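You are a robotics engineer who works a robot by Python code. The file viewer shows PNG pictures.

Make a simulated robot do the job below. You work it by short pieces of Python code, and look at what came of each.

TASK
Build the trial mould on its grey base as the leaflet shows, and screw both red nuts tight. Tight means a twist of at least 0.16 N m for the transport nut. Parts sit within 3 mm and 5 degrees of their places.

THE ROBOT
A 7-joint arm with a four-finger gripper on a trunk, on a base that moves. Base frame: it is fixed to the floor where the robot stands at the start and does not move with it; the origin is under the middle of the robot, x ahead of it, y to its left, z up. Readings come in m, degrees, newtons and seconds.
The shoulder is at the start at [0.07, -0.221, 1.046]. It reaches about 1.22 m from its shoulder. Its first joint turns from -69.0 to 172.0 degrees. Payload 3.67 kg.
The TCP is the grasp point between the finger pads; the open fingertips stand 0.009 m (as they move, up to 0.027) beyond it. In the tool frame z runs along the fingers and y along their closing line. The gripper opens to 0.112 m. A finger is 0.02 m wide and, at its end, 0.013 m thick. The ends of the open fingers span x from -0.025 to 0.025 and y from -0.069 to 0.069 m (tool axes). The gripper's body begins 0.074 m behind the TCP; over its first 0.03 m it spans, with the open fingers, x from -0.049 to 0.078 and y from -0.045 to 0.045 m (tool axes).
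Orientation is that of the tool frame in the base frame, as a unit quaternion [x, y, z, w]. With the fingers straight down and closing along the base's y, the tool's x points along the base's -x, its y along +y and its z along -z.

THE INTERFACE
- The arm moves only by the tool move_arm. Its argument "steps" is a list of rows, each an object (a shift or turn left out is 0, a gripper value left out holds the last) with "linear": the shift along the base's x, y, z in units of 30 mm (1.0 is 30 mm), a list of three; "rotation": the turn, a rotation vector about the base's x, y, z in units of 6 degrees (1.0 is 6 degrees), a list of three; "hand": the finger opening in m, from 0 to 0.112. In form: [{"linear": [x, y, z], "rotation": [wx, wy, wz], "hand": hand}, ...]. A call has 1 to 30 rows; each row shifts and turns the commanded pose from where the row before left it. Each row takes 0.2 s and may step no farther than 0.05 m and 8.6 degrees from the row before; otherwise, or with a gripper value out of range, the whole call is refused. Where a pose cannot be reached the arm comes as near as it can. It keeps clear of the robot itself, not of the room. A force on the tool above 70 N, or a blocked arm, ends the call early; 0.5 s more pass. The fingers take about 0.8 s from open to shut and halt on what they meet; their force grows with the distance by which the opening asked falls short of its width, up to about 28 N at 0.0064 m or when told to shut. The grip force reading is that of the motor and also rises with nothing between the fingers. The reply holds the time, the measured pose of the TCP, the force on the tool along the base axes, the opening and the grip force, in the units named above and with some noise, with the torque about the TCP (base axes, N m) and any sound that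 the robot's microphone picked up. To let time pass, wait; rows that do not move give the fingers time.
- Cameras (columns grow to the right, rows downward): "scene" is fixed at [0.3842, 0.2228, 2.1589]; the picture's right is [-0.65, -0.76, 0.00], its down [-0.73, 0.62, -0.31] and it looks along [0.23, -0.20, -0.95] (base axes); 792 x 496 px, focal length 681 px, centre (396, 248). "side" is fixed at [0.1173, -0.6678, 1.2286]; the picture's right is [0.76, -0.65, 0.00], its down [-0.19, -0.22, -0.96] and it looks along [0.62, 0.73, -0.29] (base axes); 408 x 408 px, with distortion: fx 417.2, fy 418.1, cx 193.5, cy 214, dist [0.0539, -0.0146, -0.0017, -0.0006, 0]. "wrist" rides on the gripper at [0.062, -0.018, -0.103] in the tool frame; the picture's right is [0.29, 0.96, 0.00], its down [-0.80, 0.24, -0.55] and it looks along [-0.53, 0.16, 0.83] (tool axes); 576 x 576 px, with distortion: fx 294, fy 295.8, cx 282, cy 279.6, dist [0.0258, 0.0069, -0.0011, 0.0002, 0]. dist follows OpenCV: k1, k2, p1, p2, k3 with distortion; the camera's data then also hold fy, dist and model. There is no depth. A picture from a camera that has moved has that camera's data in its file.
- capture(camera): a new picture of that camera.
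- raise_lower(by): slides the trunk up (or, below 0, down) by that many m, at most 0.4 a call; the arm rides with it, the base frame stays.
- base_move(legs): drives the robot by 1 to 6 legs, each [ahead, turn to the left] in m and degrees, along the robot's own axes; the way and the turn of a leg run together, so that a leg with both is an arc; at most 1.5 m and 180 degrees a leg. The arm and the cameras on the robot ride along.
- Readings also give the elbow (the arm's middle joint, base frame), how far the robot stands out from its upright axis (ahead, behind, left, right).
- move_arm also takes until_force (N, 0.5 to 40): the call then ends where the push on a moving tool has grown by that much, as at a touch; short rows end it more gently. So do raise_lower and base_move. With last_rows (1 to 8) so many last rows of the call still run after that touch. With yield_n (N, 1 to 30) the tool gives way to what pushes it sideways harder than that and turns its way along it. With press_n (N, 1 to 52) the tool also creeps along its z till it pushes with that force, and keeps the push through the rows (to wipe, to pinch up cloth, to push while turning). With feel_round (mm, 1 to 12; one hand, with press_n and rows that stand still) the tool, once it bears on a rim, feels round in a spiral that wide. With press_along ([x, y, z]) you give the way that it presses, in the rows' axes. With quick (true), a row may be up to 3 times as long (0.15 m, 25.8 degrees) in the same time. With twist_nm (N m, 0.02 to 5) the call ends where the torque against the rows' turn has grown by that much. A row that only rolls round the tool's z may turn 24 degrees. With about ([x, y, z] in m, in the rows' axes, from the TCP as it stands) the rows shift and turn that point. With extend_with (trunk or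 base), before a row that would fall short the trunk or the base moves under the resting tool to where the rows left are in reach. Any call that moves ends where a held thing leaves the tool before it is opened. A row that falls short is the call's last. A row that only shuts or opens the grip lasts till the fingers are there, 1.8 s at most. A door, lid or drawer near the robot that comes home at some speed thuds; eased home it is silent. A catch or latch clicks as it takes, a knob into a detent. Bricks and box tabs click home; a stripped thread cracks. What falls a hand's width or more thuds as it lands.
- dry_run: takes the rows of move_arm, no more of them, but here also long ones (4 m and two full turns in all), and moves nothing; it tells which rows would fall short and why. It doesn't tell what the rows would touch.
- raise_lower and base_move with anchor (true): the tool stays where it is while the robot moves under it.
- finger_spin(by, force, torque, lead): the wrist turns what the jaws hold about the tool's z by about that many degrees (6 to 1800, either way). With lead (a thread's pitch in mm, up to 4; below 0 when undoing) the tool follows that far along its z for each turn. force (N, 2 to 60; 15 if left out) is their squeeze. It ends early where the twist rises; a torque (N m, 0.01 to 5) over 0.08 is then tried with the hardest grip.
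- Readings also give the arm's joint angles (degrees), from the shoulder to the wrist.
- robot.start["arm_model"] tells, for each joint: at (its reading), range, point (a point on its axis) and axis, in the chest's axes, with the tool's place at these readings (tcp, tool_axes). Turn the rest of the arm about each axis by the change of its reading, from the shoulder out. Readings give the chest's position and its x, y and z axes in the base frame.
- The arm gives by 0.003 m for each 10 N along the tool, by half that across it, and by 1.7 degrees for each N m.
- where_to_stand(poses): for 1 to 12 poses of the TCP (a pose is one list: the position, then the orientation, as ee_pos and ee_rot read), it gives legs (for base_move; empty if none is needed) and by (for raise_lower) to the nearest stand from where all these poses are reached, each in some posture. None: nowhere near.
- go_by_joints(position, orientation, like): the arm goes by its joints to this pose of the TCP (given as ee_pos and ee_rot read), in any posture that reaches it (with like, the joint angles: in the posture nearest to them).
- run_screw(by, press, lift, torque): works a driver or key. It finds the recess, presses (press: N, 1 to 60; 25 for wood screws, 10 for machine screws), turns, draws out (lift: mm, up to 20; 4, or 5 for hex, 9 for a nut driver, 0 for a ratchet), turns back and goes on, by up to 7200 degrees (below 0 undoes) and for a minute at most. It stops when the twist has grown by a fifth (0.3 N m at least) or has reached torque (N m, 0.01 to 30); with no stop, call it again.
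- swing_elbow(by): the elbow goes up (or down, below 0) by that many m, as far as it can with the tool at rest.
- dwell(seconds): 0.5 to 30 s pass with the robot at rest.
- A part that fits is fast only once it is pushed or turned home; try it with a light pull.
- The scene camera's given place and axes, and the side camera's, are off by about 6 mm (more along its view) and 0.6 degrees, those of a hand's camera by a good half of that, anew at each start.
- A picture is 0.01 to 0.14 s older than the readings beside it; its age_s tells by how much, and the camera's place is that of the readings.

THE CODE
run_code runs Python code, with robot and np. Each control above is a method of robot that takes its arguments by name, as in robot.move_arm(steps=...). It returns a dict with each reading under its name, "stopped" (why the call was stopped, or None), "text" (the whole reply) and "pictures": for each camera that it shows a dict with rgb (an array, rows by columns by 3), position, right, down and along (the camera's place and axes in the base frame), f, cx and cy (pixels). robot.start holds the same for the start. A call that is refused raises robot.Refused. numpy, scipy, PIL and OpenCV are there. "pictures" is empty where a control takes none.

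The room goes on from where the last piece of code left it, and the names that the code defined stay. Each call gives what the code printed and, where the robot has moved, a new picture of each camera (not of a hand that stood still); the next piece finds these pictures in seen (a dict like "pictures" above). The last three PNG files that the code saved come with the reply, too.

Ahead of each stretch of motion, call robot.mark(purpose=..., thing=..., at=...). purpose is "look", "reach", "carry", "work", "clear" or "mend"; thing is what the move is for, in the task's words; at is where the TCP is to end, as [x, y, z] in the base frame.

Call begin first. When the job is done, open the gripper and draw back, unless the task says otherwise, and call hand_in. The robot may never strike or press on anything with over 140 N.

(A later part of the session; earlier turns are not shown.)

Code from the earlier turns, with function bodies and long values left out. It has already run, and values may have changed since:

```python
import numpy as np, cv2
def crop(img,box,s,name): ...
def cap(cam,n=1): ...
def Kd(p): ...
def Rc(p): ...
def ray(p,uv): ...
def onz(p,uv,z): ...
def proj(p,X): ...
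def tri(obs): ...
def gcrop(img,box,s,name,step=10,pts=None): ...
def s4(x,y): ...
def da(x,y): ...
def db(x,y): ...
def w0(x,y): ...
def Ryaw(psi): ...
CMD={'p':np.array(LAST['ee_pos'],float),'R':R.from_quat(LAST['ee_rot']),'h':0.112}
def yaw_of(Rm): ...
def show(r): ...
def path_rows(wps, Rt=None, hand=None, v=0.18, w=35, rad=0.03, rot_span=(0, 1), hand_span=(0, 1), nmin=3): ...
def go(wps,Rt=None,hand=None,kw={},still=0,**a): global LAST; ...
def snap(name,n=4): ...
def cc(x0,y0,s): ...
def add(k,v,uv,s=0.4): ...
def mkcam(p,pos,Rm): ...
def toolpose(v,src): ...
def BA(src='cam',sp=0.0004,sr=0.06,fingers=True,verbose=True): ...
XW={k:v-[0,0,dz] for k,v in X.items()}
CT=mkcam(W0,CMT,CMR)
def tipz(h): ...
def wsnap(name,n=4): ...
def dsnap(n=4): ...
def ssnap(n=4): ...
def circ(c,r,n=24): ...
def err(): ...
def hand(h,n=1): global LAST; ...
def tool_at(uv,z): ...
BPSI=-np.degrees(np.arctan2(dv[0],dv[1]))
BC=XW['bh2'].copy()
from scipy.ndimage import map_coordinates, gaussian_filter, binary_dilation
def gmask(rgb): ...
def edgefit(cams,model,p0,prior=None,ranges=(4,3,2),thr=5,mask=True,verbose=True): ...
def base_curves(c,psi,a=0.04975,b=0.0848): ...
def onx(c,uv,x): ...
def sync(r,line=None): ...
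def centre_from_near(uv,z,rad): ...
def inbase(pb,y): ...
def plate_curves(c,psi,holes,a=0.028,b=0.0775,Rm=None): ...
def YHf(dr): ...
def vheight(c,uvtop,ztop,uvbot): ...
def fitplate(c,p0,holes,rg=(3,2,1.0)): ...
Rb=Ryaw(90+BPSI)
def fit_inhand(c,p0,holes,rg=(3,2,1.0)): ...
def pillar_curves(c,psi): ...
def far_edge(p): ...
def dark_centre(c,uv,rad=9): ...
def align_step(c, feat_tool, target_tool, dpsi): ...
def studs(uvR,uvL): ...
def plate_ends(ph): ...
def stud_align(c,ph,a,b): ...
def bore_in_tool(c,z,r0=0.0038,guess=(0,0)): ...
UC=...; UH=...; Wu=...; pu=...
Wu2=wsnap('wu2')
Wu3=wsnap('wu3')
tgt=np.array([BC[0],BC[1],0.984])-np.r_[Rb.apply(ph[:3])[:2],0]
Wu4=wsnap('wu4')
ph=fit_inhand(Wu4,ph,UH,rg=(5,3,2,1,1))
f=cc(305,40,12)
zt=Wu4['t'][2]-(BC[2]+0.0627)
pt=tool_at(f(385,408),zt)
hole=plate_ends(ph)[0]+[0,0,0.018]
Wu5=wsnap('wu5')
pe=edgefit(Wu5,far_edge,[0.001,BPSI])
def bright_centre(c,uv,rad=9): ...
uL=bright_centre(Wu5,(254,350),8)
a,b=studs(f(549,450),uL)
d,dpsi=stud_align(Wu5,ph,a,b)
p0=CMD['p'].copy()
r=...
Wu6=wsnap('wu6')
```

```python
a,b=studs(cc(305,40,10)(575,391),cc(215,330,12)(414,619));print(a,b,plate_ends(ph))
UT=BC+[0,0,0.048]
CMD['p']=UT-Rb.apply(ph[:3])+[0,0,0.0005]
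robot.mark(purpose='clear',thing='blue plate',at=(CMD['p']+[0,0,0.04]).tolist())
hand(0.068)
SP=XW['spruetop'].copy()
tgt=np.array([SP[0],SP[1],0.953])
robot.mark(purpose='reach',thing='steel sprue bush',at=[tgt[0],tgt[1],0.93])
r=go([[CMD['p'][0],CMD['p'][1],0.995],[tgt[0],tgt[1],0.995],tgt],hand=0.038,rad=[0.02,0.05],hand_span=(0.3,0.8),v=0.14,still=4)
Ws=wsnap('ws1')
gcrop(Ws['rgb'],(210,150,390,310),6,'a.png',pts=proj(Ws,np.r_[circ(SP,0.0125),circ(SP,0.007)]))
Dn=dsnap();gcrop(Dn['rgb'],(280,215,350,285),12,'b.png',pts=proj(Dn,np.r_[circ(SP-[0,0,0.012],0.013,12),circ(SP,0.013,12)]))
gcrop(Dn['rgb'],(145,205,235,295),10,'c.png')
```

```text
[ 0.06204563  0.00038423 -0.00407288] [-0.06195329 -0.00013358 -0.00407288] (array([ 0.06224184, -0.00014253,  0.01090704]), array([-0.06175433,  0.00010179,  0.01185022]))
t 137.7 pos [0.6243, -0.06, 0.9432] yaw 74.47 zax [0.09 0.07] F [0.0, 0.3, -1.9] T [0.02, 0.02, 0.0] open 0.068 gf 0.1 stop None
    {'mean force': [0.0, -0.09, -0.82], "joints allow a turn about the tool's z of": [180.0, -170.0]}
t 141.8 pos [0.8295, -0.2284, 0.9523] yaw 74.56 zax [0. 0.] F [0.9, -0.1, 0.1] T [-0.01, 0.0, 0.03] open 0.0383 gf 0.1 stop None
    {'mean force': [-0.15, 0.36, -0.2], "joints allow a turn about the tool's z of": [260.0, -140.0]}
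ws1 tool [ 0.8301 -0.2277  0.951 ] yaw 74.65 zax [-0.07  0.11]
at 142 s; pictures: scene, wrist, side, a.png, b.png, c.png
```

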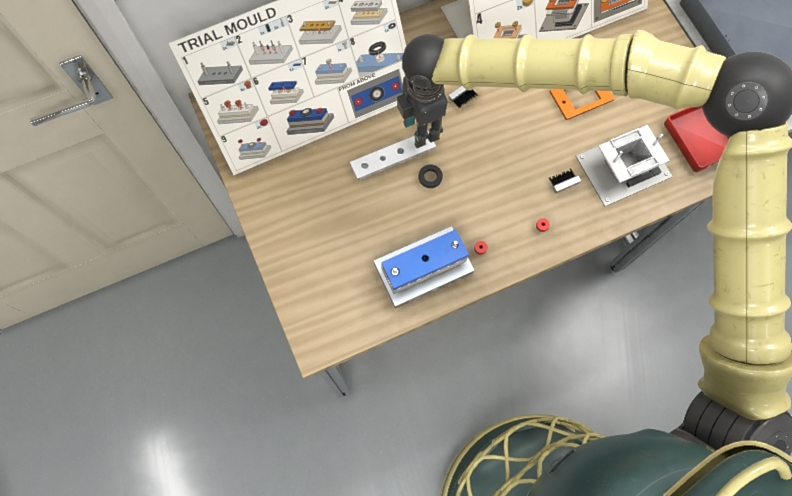

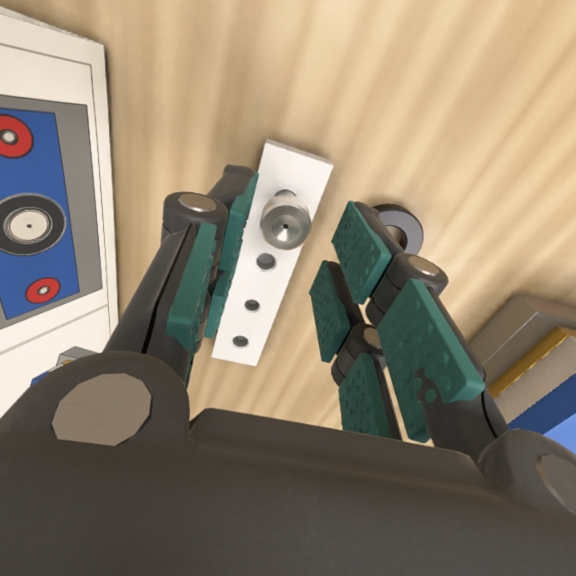

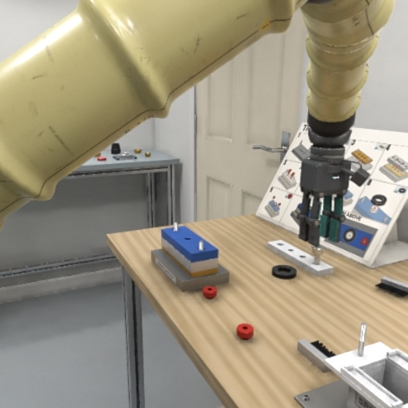

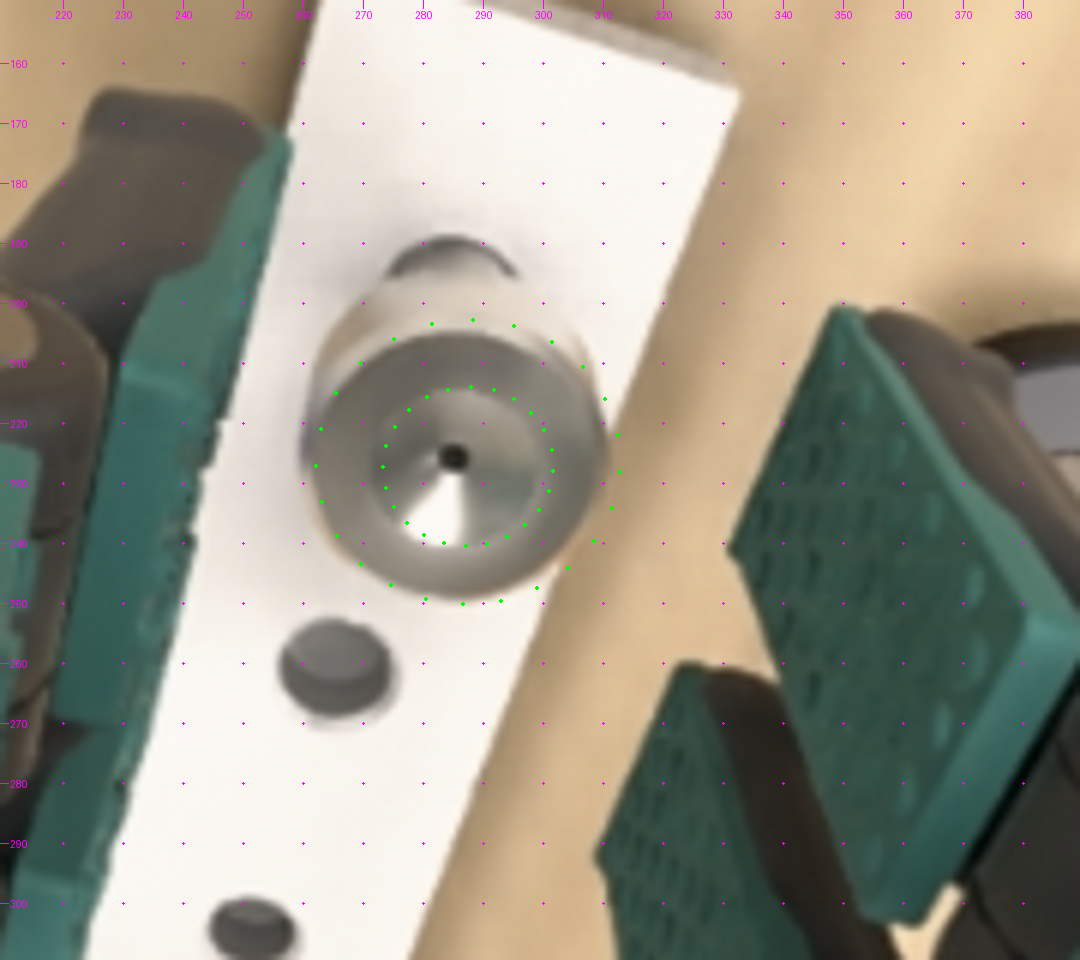

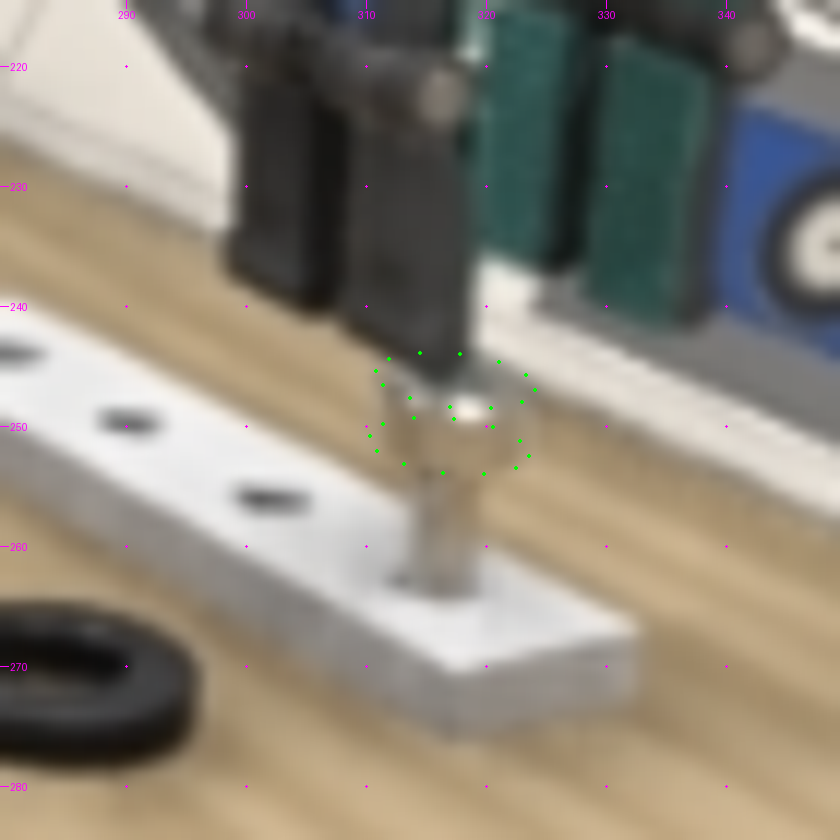

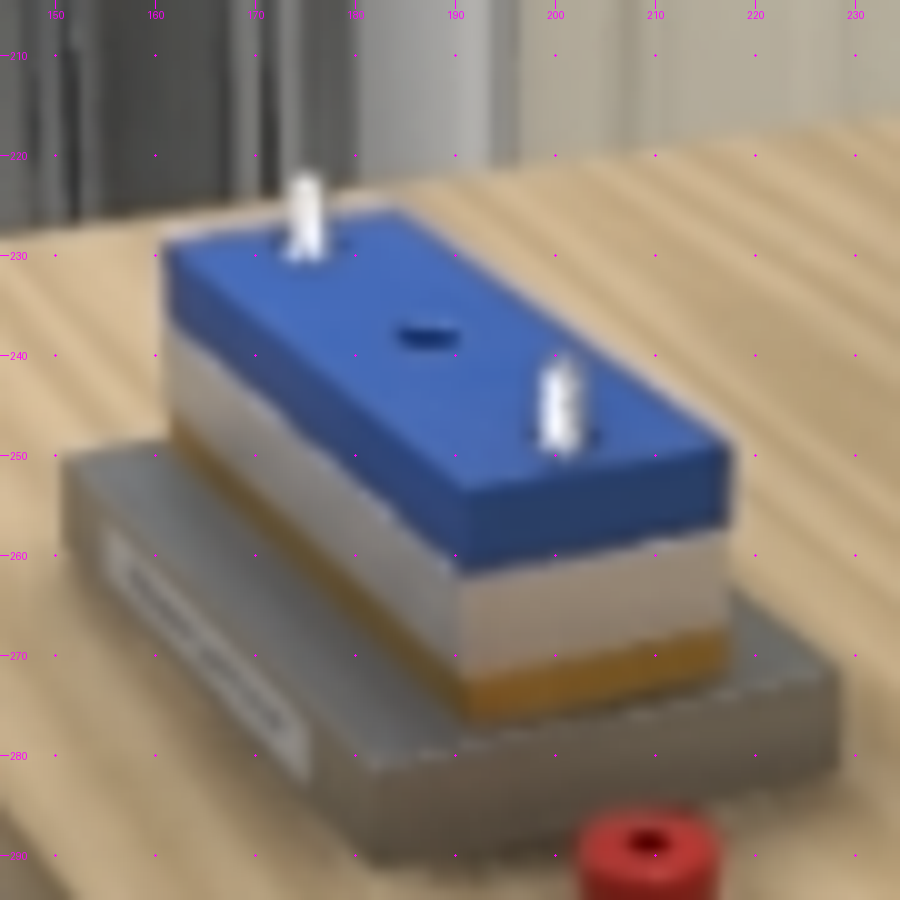

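```python
f=cc(210,150,6)
c0=onz(Ws,f(455,467),SP[2]);print(c0)
ps=edgefit(Ws,lambda p:[circ([p[0],p[1],SP[2]],p[2],30)],[c0[0],c0[1],0.012],ranges=(1.5,1),mask=False)
print(Ws['Rt'].inv().apply(np.r_[ps[:2],SP[2]]-Ws['t']), centre_from_near(f(452,235),Ws['t'][2]-0.8723,0.0075))
CMD['p']=Ws['t']+SP-np.r_[ps[:2],SP[2]]+[0,0,0.0005]
tgt=SP+[0,0,0.0188]
r=go([tgt+[0,0,0.012],tgt],v=0.03,rad=0.005,still=3)
Ws2=wsnap('ws2')
def sprue_in_tool(c,z):
    ct=dict(CT,rgb=c['rgb']);u0=proj(ct,[0,0,z+0.002])[0];u,v=int(u0[0]),int(u0[1])
    a=gaussian_filter(c['rgb'][v-8:v+9,u-8:u+9].mean(2),1.2);j=np.unravel_index(a.argmin(),a.shape)
    uv=dark_centre(ct,(u-8+j[1],v-8+j[0]),4);q=tool_at(uv,z+0.002);print('sprue',q.round(4));return q
q=sprue_in_tool(Ws2,0.0188)
assert np.linalg.norm(q[:2])<0.0016
r=hand(0.016)
Ws3=wsnap('ws3');q=sprue_in_tool(Ws3,0.0188)
gcrop(Ws3['rgb'],(210,150,390,310),6,'a.png')
assert 0.02<r['opening']<0.028
tgt=UT+[0,0,0.0188+0.048+0.012]-Rb.apply([q[0]/2,0.0002,0])
robot.mark(purpose='carry',thing='steel sprue bush',at=[tgt[0],tgt[1],0.961])
r=go([[CMD['p'][0],CMD['p'][1],1.02],[tgt[0],tgt[1],1.035],tgt],v=0.12,rad=[0.065,0.025],still=4)
Ws4=wsnap('ws4');q=sprue_in_tool(Ws4,0.0188)
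pu=fitplate(Ws4,np.r_[UT,BPSI],[UH[0]],rg=(7,4,2,1));ht=Ws4['Rt'].inv().apply(pu[:3]-Ws4['t']);print('hole in tool',ht)
gcrop(Ws4['rgb'],(190,60,410,330),4.5,'b.png',pts=proj(Ws4,np.vstack(plate_curves(pu[:3],pu[3],UH,0.0278,0.078))))
Dn=dsnap();gcrop(Dn['rgb'],(155,180,225,260),13,'c.png',pts=proj(Dn,[UT+[0,0,z] for z in np.arange(0,0.061,0.012)]))
```

```text
[ 0.83051148 -0.22754395  0.91054782]
edgefit n 26 inl 25 med px 0.15 [ 0.8306 -0.2271  0.0117]
[-0.00063843 -0.00038803  0.04048227] [-0.00027605 -0.00016393  0.07872964]
t 143.5 pos [0.8316, -0.2277, 0.9319] yaw 74.56 zax [0. 0.] F [-0.2, -0.4, -0.2] T [-0.01, 0.0, -0.02] open 0.0383 gf 0.0 stop None
    {'mean force': [-0.02, -0.35, -0.26], "joints allow a turn about the tool's z of": [260.0, -140.0]}
ws2 tool [ 0.8309 -0.2275  0.9307] yaw 74.64 zax [-0.07  0.16]
sprue [ 0.0004 -0.0003  0.0208]
t 145.1 pos [0.8312, -0.2278, 0.9317] yaw 74.56 zax [0.09 0.07] F [0.2, -0.2, 0.0] T [-0.01, -0.01, -0.01] open 0.0235 gf 27.0 stop None
    {'mean force': [0.23, 0.07, 0.51], "joints allow a turn about the tool's z of": [260.0, -140.0]}
ws3 tool [ 0.8306 -0.2277  0.9305] yaw 74.63 zax [-0.04  0.18]
sprue [ 0.     -0.0006  0.0208]
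t 149.8 pos [0.6239, -0.0596, 1.0088] yaw 74.56 zax [-0.07  0.09] F [0.5, -0.2, -0.1] T [0.01, 0.03, 0.0] open 0.0235 gf 27.4 stop None
    {'mean force': [0.03, 0.03, -0.84], "joints allow a turn about the tool's z of": [180.0, -170.0]}
ws4 tool [ 0.6237 -0.0578  1.0085] yaw 74.57 zax [-0.16  0.08]
sprue [-0.0001 -0.0007  0.0208]
edgefit n 78 inl 73 med px 0.17 [  0.6233  -0.059    0.9299 -15.347 ]
hole in tool [ 0.00131587 -0.00020528  0.07856958]
at 150 s; pictures: scene, wrist, side, a.png, b.png, c.png
```

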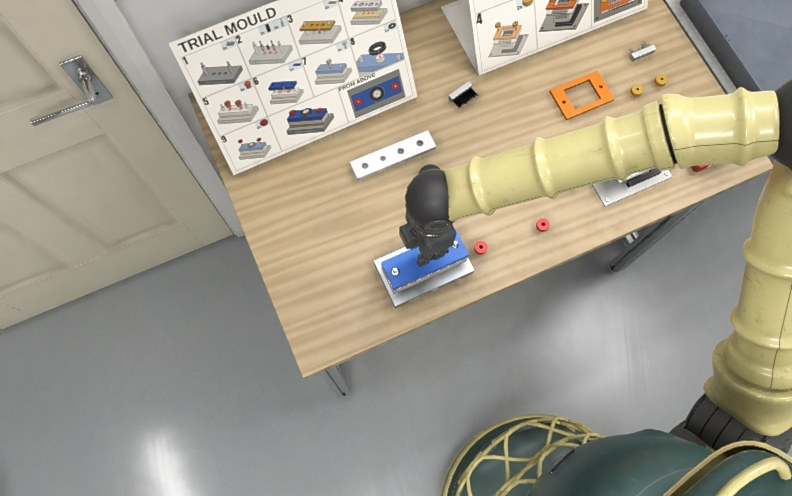

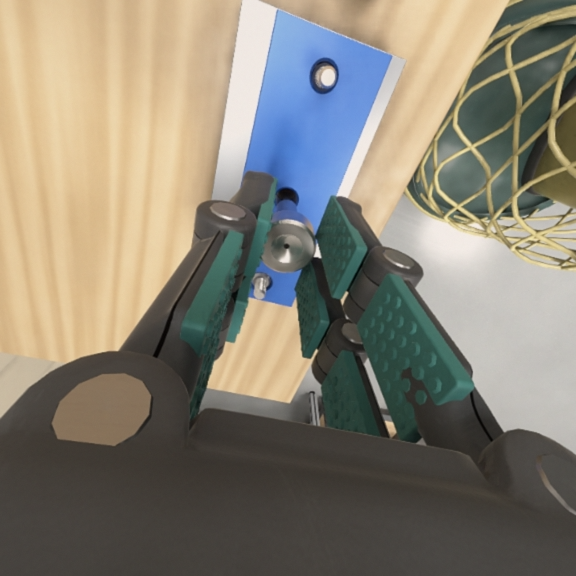

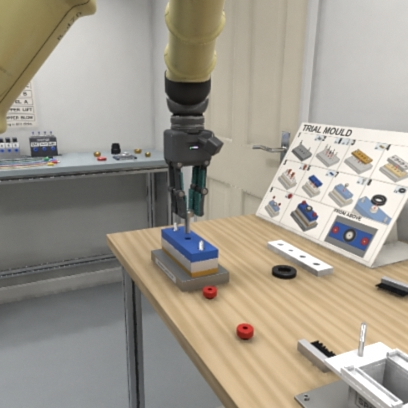

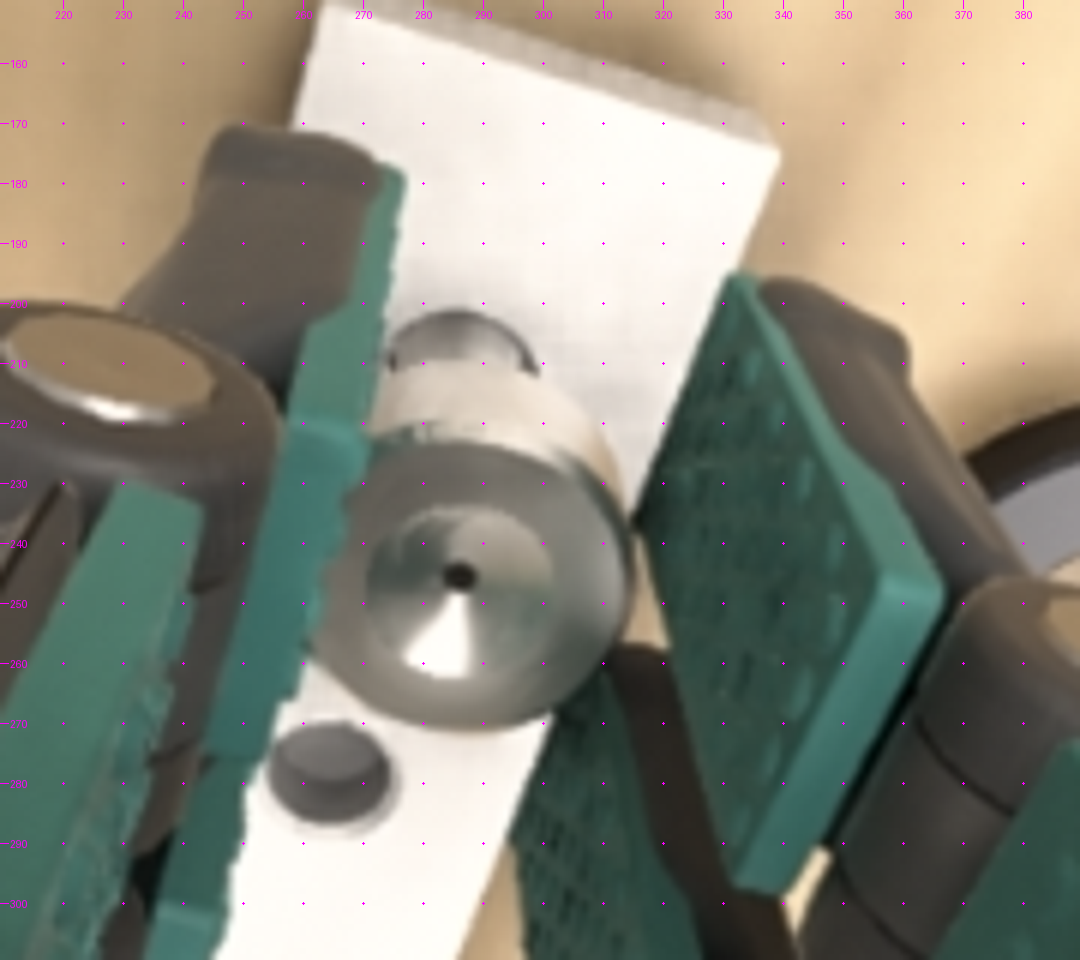

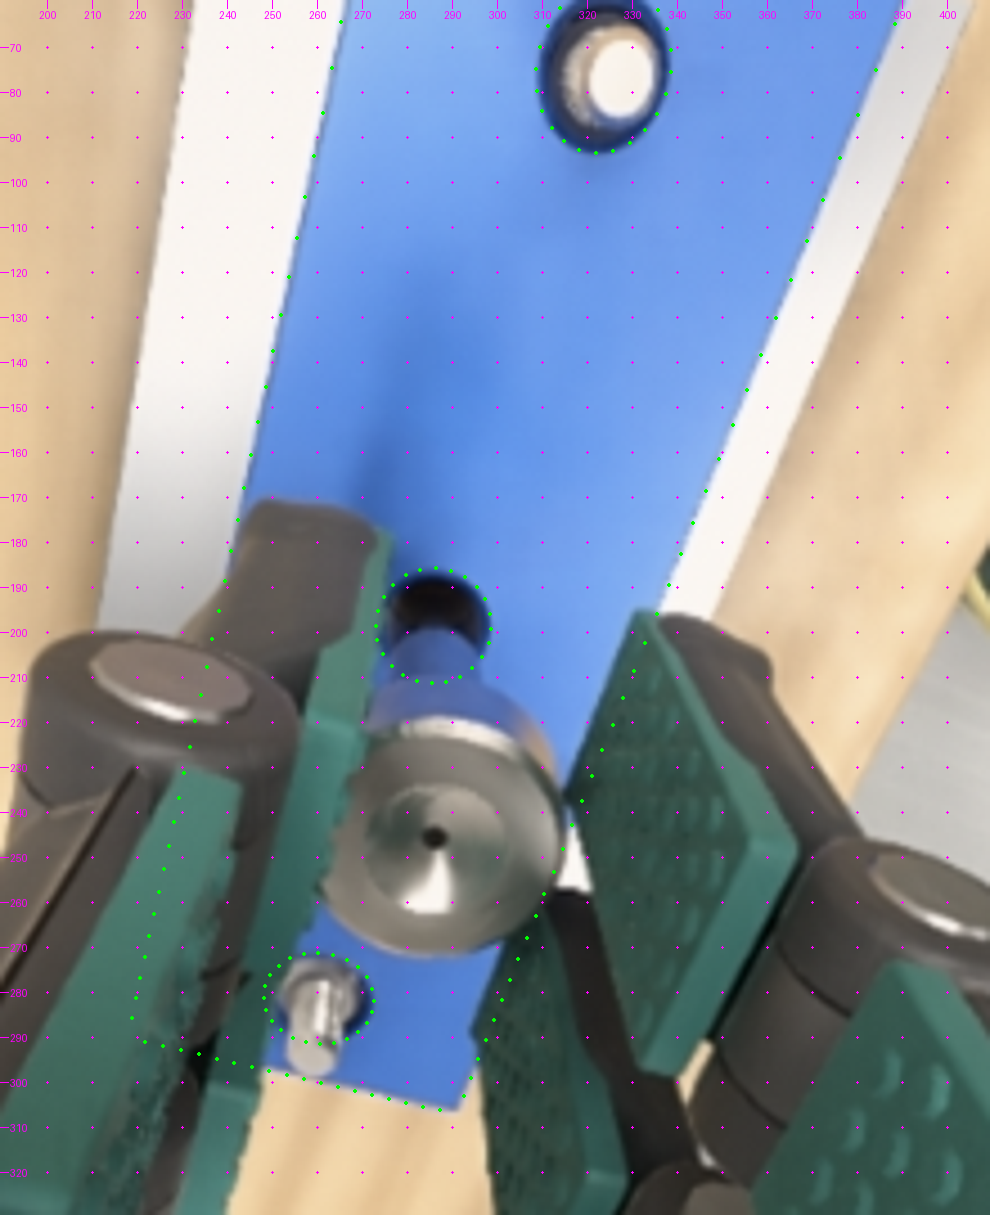

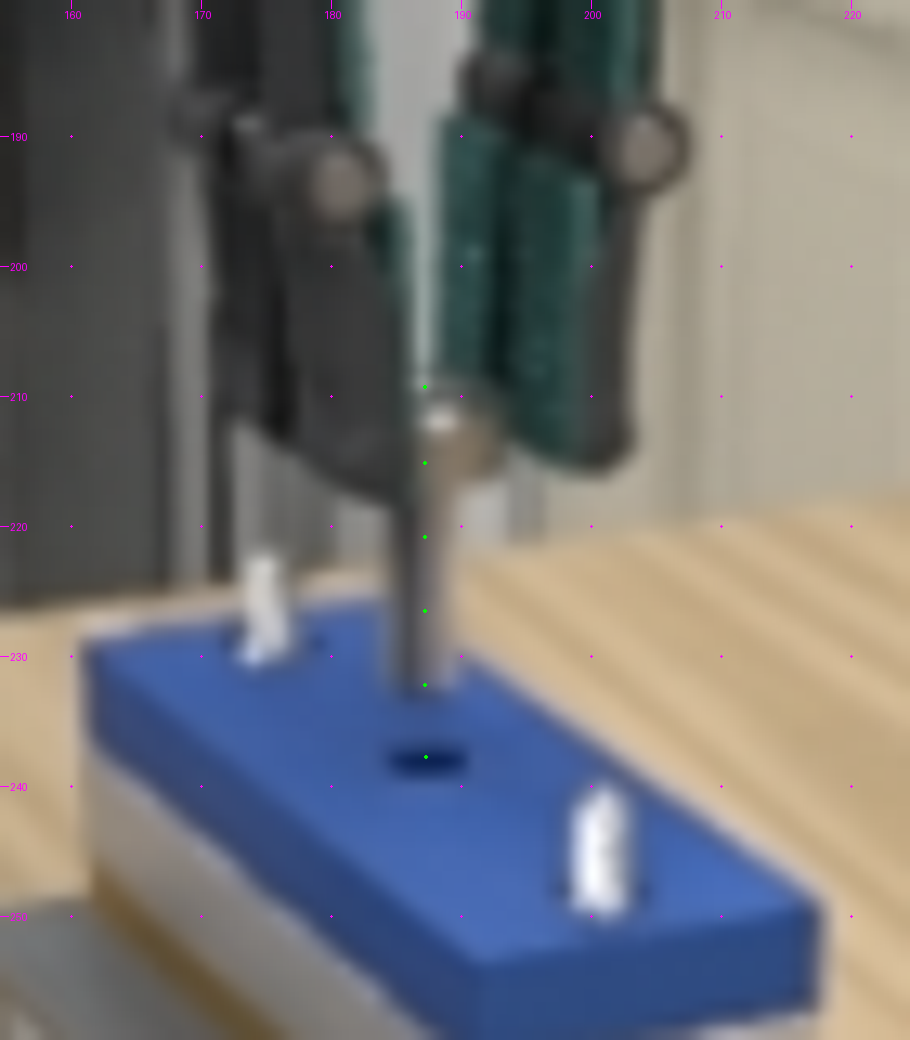

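```python
tip=centre_from_near(cc(190,60,4.5)(435,627),0.066,0.006);print(tip)
tip=np.array([tip[0]/2,-0.0001,0.067])
d=align_step(Ws4,tip,ht,0);print(d)
CMD['p']=Ws4['t']+UT-pu[:3];p0=CMD['p'].copy()
r=go([p0+d+[0,0,-0.004],np.r_[(p0+d)[:2],0.9565]],v=0.014,rad=0.002,kw=dict(until_force=7),still=2)
Ws5=wsnap('ws5');q=sprue_in_tool(Ws5,0.0188)
pu=fitplate(Ws5,np.r_[UT,BPSI],[UH[0]],rg=(7,4,2,1));ht=Ws5['Rt'].inv().apply(pu[:3]-Ws5['t']);print('hole in tool',ht)
gcrop(Ws5['rgb'],(210,150,390,310),6,'a.png')
gcrop(dsnap()['rgb'],(155,190,225,270),13,'c.png')
```

```text
[-0.00030271  0.00056046  0.066     ]
[-0.00032104 -0.00142695  0.        ]
t 155.2 pos [0.623, -0.0596, 0.9633] yaw 74.56 zax [-0.07  0.09] F [0.1, -0.2, 2.1] T [0.01, -0.02, 0.02] open 0.0235 gf 26.9 stop stopped in row 25: the force on the tool changed by as much as was asked; the commanded pose now lies on the row's line, as far along as the tool got
    {"joints allow a turn about the tool's z of": [180.0, -170.0], 'stopped in row 25': "the force on the tool changed by as much as was asked; the commanded pose now lies on the row's line, as far along as the tool got"}
ws5 tool [ 0.6238 -0.0599  0.9621] yaw 74.69 zax [-0.03  0.04]
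sprue [-0.0001 -0.0008  0.0208]
edgefit n 77 inl 65 med px 0.36 [  0.6237  -0.0591   0.93   -15.2397]
hole in tool [-0.00081685  0.00030821  0.03218838]
at 155 s; pictures: scene, wrist, side, a.png, c.png
```

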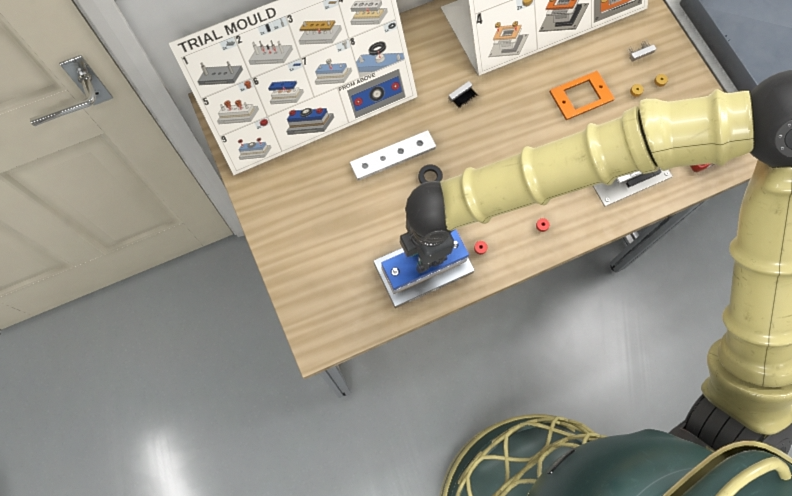

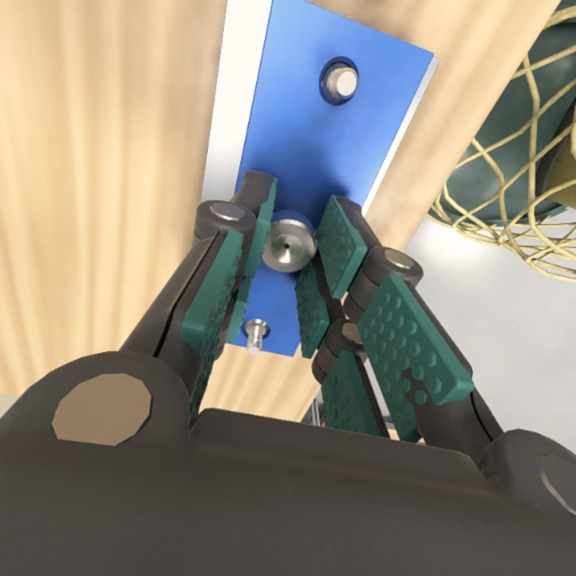

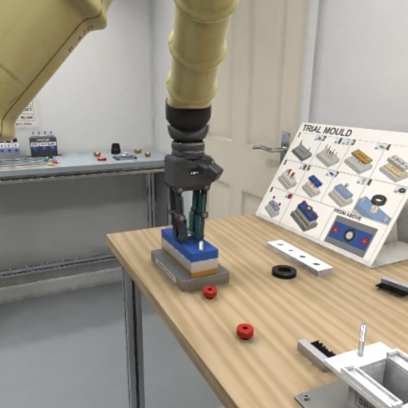

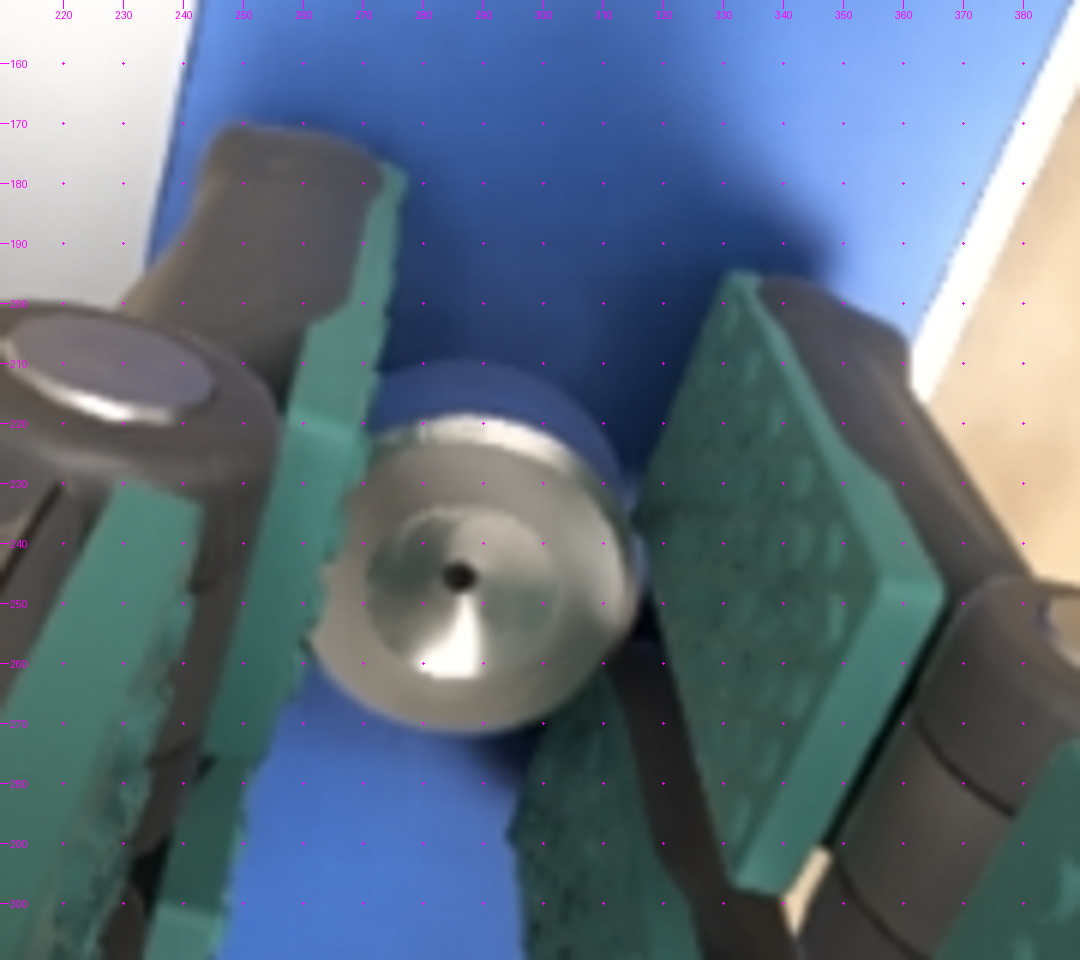

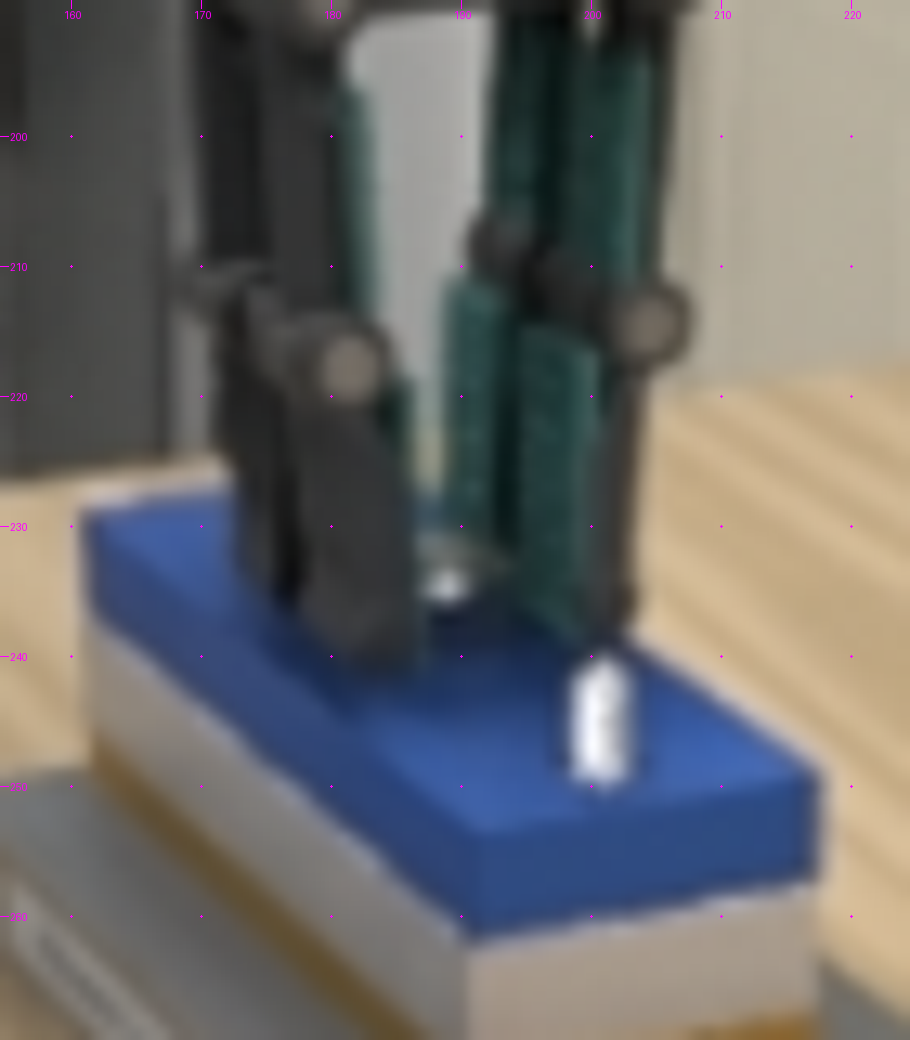

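```python
CMD['p']=Ws5['t']+UT-pu[:3]
robot.mark(purpose='clear',thing='steel sprue bush',at=(CMD['p']+[0,0,0.03]).tolist())
hand(0.038)
RG=XW['ring'].copy();RG[2]=0.868
tgt=np.array([RG[0],RG[1],0.912])
robot.mark(purpose='reach',thing='black ring',at=[tgt[0],tgt[1],0.887])
r=go([[CMD['p'][0],CMD['p'][1],1.0],[tgt[0],tgt[1],0.975],tgt],hand=0.064,rad=[0.018,0.055],hand_span=(0.2,0.8),v=0.13,still=4)
Wr=wsnap('wr1')
pr=edgefit(Wr,lambda p:[circ([p[0],p[1],RG[2]],p[2],40),circ([p[0],p[1],RG[2]],p[3],30)],[RG[0],RG[1],0.0235,0.0138],ranges=(5,3,2,1),mask=False)
gcrop(Wr['rgb'],(210,150,390,310),6,'a.png',pts=proj(Wr,np.r_[circ([pr[0],pr[1],RG[2]],pr[2]),circ([pr[0],pr[1],RG[2]],pr[3])]))
Dn=dsnap();gcrop(Dn['rgb'],(155,210,225,270),14,'c.png',pts=proj(Dn,np.r_[circ(UT,0.013,12),circ(UT+[0,0,0.012],0.013,12)]))
```

```text
t 155.8 pos [0.6236, -0.0613, 0.9628] yaw 74.56 zax [-0.07  0.09] F [0.3, 0.1, 0.6] T [0.0, 0.01, 0.02] open 0.0375 gf 0.1 stop None
    {'mean force': [-0.03, 0.43, -0.25], "joints allow a turn about the tool's z of": [180.0, -170.0]}
t 159.5 pos [0.7639, -0.1994, 0.9125] yaw 74.63 zax [ 0.16 -0.02] F [-0.2, 0.0, 0.0] T [-0.02, 0.0, -0.01] open 0.064 gf 0.0 stop None
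    {'mean force': [0.03, 0.01, -0.01], "joints allow a turn about the tool's z of": [230.0, -150.0]}
wr1 tool [ 0.764  -0.1981  0.9106] yaw 74.67 zax [0.13 0.09]
edgefit n 70 inl 70 med px 0.10 [ 0.7631 -0.1977  0.0248  0.0133]
at 160 s; pictures: scene, wrist, side, a.png, c.png
```

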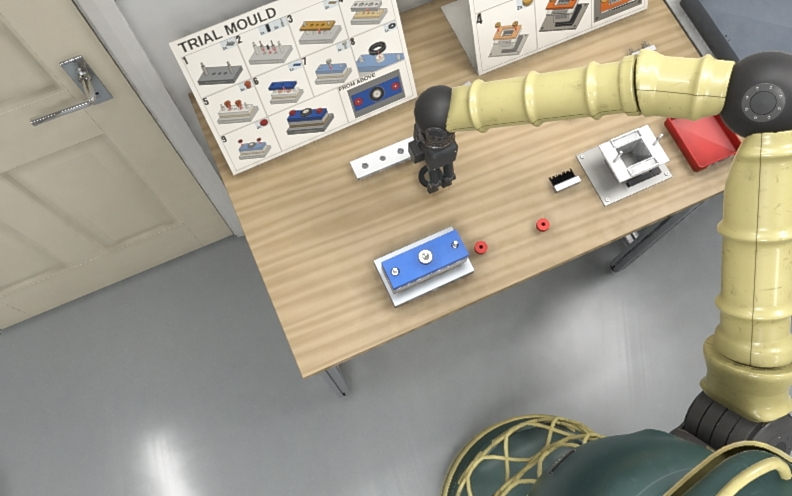

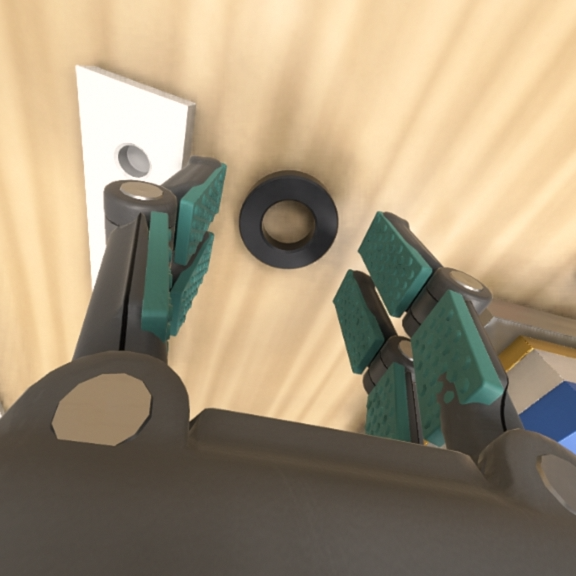

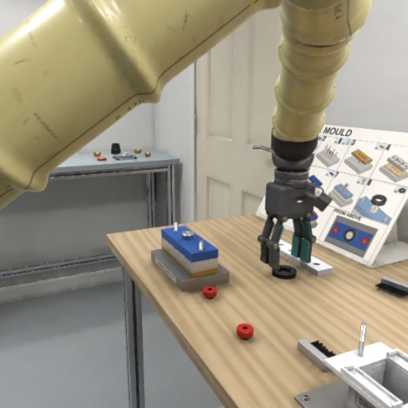

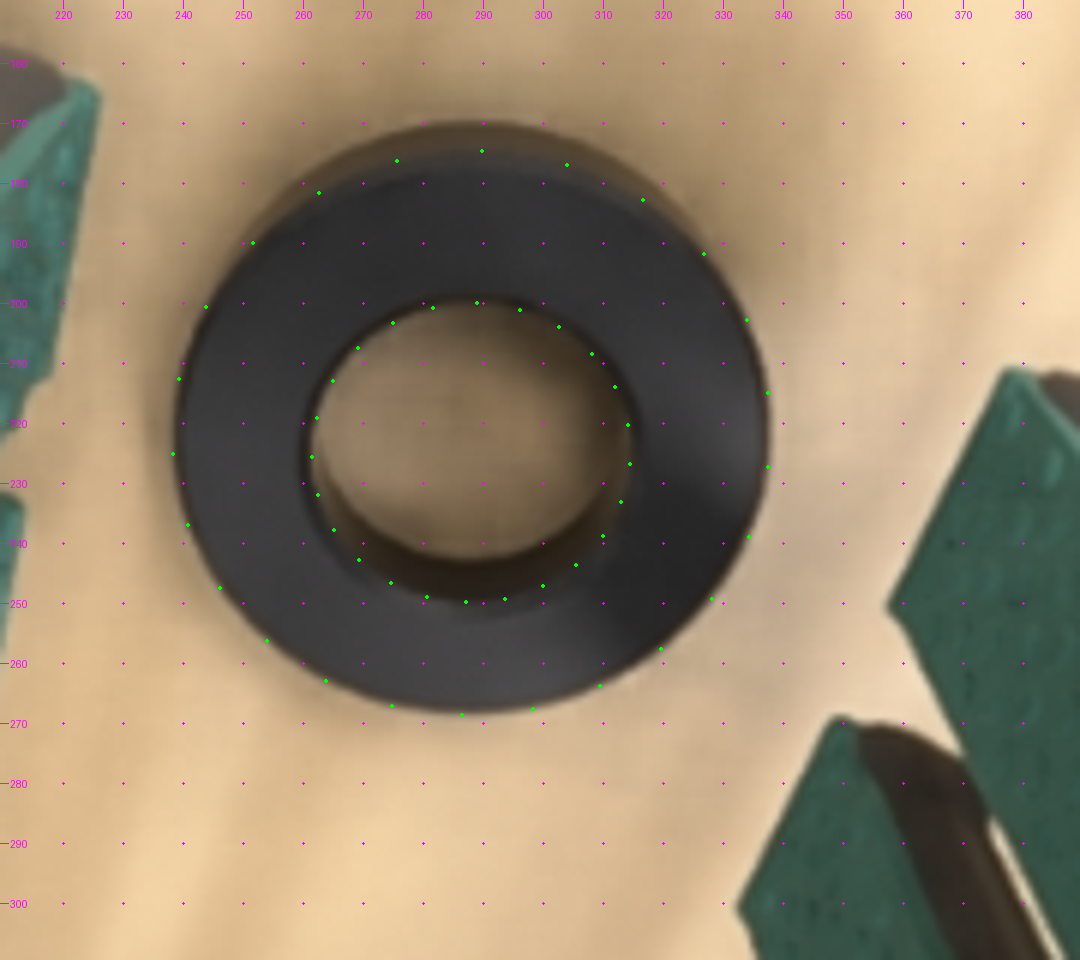

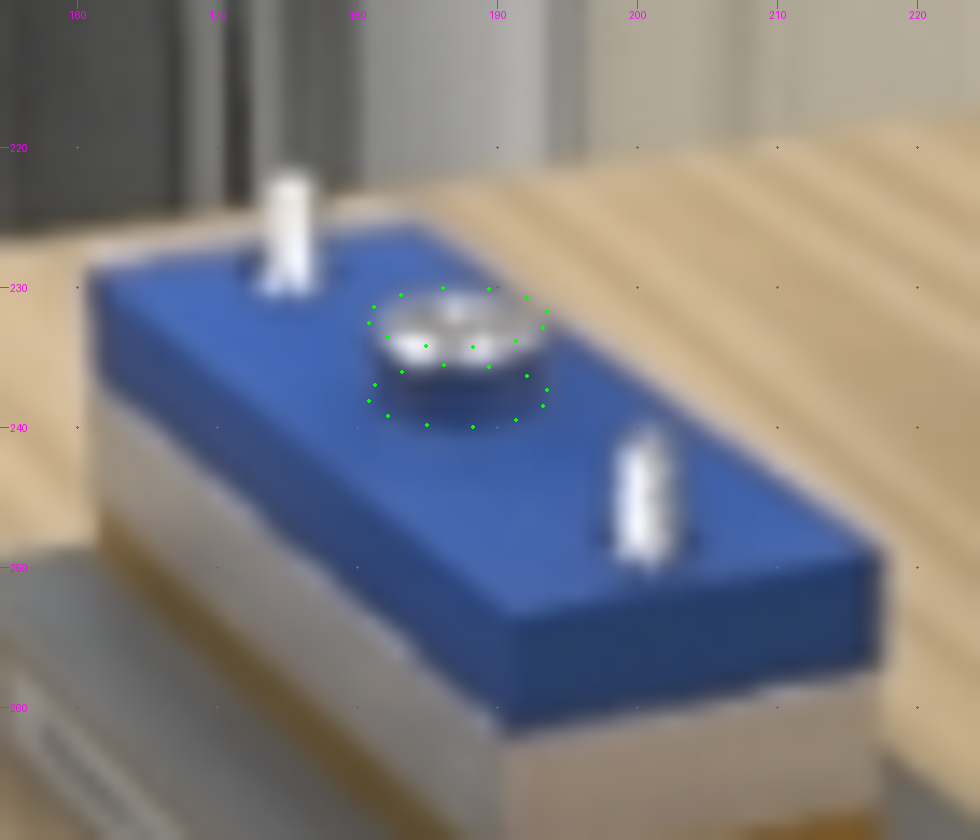

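```python
CMD['p']=Wr['t']+RG-np.r_[pr[:2],RG[2]]+[0,0,0.0007]
tgt=RG+[0,0,0.0193]
r=go([tgt+[0,0,0.012],tgt],hand=0.059,hand_span=(0,0.5),v=0.03,rad=0.005,still=3)
def ring_in_tool(c,z):
    ct=dict(CT,rgb=c['rgb'])
    def m(p):
        o=circ([p[0],p[1],p[2]+0.001],0.025,48);i=circ([p[0],p[1],p[2]+0.001],0.0134,48);ob=circ([p[0],p[1],p[2]+0.0095],0.025,48);ib=circ([p[0],p[1],p[2]+0.009],0.0134,48)
        near=np.r_[38:48,0:7];far=np.r_[14:31]
        return [o[far],i[near],ob[near],ib[far]]
    p=edgefit(ct,m,[0,0,z],prior=[0.01,0.01,0.0005],ranges=(4,3,2,1),mask=False);return p,proj(ct,np.vstack(m(p)))
Wr2=wsnap('wr2');q,_=ring_in_tool(Wr2,0.0193)
assert np.linalg.norm(q[:2])<0.0025
r=hand(0.042)
Wr3=wsnap('wr3');q,M=ring_in_tool(Wr3,q[2])
assert 0.046<r['opening']<0.052
tgt=UT+[0,0,0.012+0.0293+0.006]-Rb.apply([q[0],q[1],0])
robot.mark(purpose='carry',thing='black ring',at=[tgt[0],tgt[1],0.96])
r=go([[CMD['p'][0],CMD['p'][1],0.995],[tgt[0],tgt[1],1.005],tgt],v=0.11,rad=[0.07,0.025],still=4)
Wr4=wsnap('wr4')
pu=fitplate(Wr4,np.r_[UT,BPSI],[UH[0]],rg=(7,4,2,1));ht=Wr4['Rt'].inv().apply(pu[:3]-Wr4['t']);print('hole in tool',ht)
gcrop(Wr3['rgb'],(210,160,380,310),6,'a.png',pts=M)
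gcrop(Wr4['rgb'],(210,160,380,310),6,'b.png',pts=np.r_[M,proj(Wr4,circ(pu[:3]+[0,0,0.012],0.0068)),proj(Wr4,circ(pu[:3]+[0,0,0.012],0.0117))])
gcrop(dsnap()['rgb'],(155,190,225,270),12,'c.png')
```

```text
t 161.4 pos [0.7628, -0.1981, 0.8881] yaw 74.63 zax [ 0.16 -0.02] F [-0.5, -0.5, -0.2] T [0.0, 0.03, -0.01] open 0.0594 gf 0.2 stop None
    {'mean force': [0.05, 0.23, -0.21], "joints allow a turn about the tool's z of": [240.0, -150.0]}
wr2 tool [ 0.763  -0.1986  0.8872] yaw 74.64 zax [0.11 0.1 ]
edgefit n 62 inl 60 med px 0.20 [-0.0002  0.0006  0.0183]
t 162.7 pos [0.7623, -0.1983, 0.8878] yaw 74.63 zax [0.18 0.14] F [-0.9, 0.3, -0.2] T [0.02, 0.03, 0.0] open 0.0488 gf 27.5 stop None
    {'mean force': [0.01, -0.19, 0.0], "joints allow a turn about the tool's z of": [240.0, -150.0]}
wr3 tool [ 0.7625 -0.1988  0.8869] yaw 74.64 zax [0.07 0.15]
edgefit n 63 inl 60 med px 0.22 [-0.      0.0003  0.0179]
t 167.2 pos [0.6248, -0.0594, 0.977] yaw 74.63 zax [0.02 0.16] F [-0.2, -0.1, -0.8] T [0.0, 0.03, -0.01] open 0.0488 gf 27.1 stop None
    {'mean force': [0.35, 0.14, -1.41], "joints allow a turn about the tool's z of": [180.0, -170.0]}
wr4 tool [ 0.6238 -0.0578  0.976 ] yaw 74.74 zax [0.07 0.14]
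edgefit n 95 inl 80 med px 0.22 [  0.6244  -0.0581   0.9288 -15.2773]
hole in tool [ 0.00026322 -0.00066831  0.04714027]
at 167 s; pictures: scene, wrist, side, a.png, b.png, c.png
```

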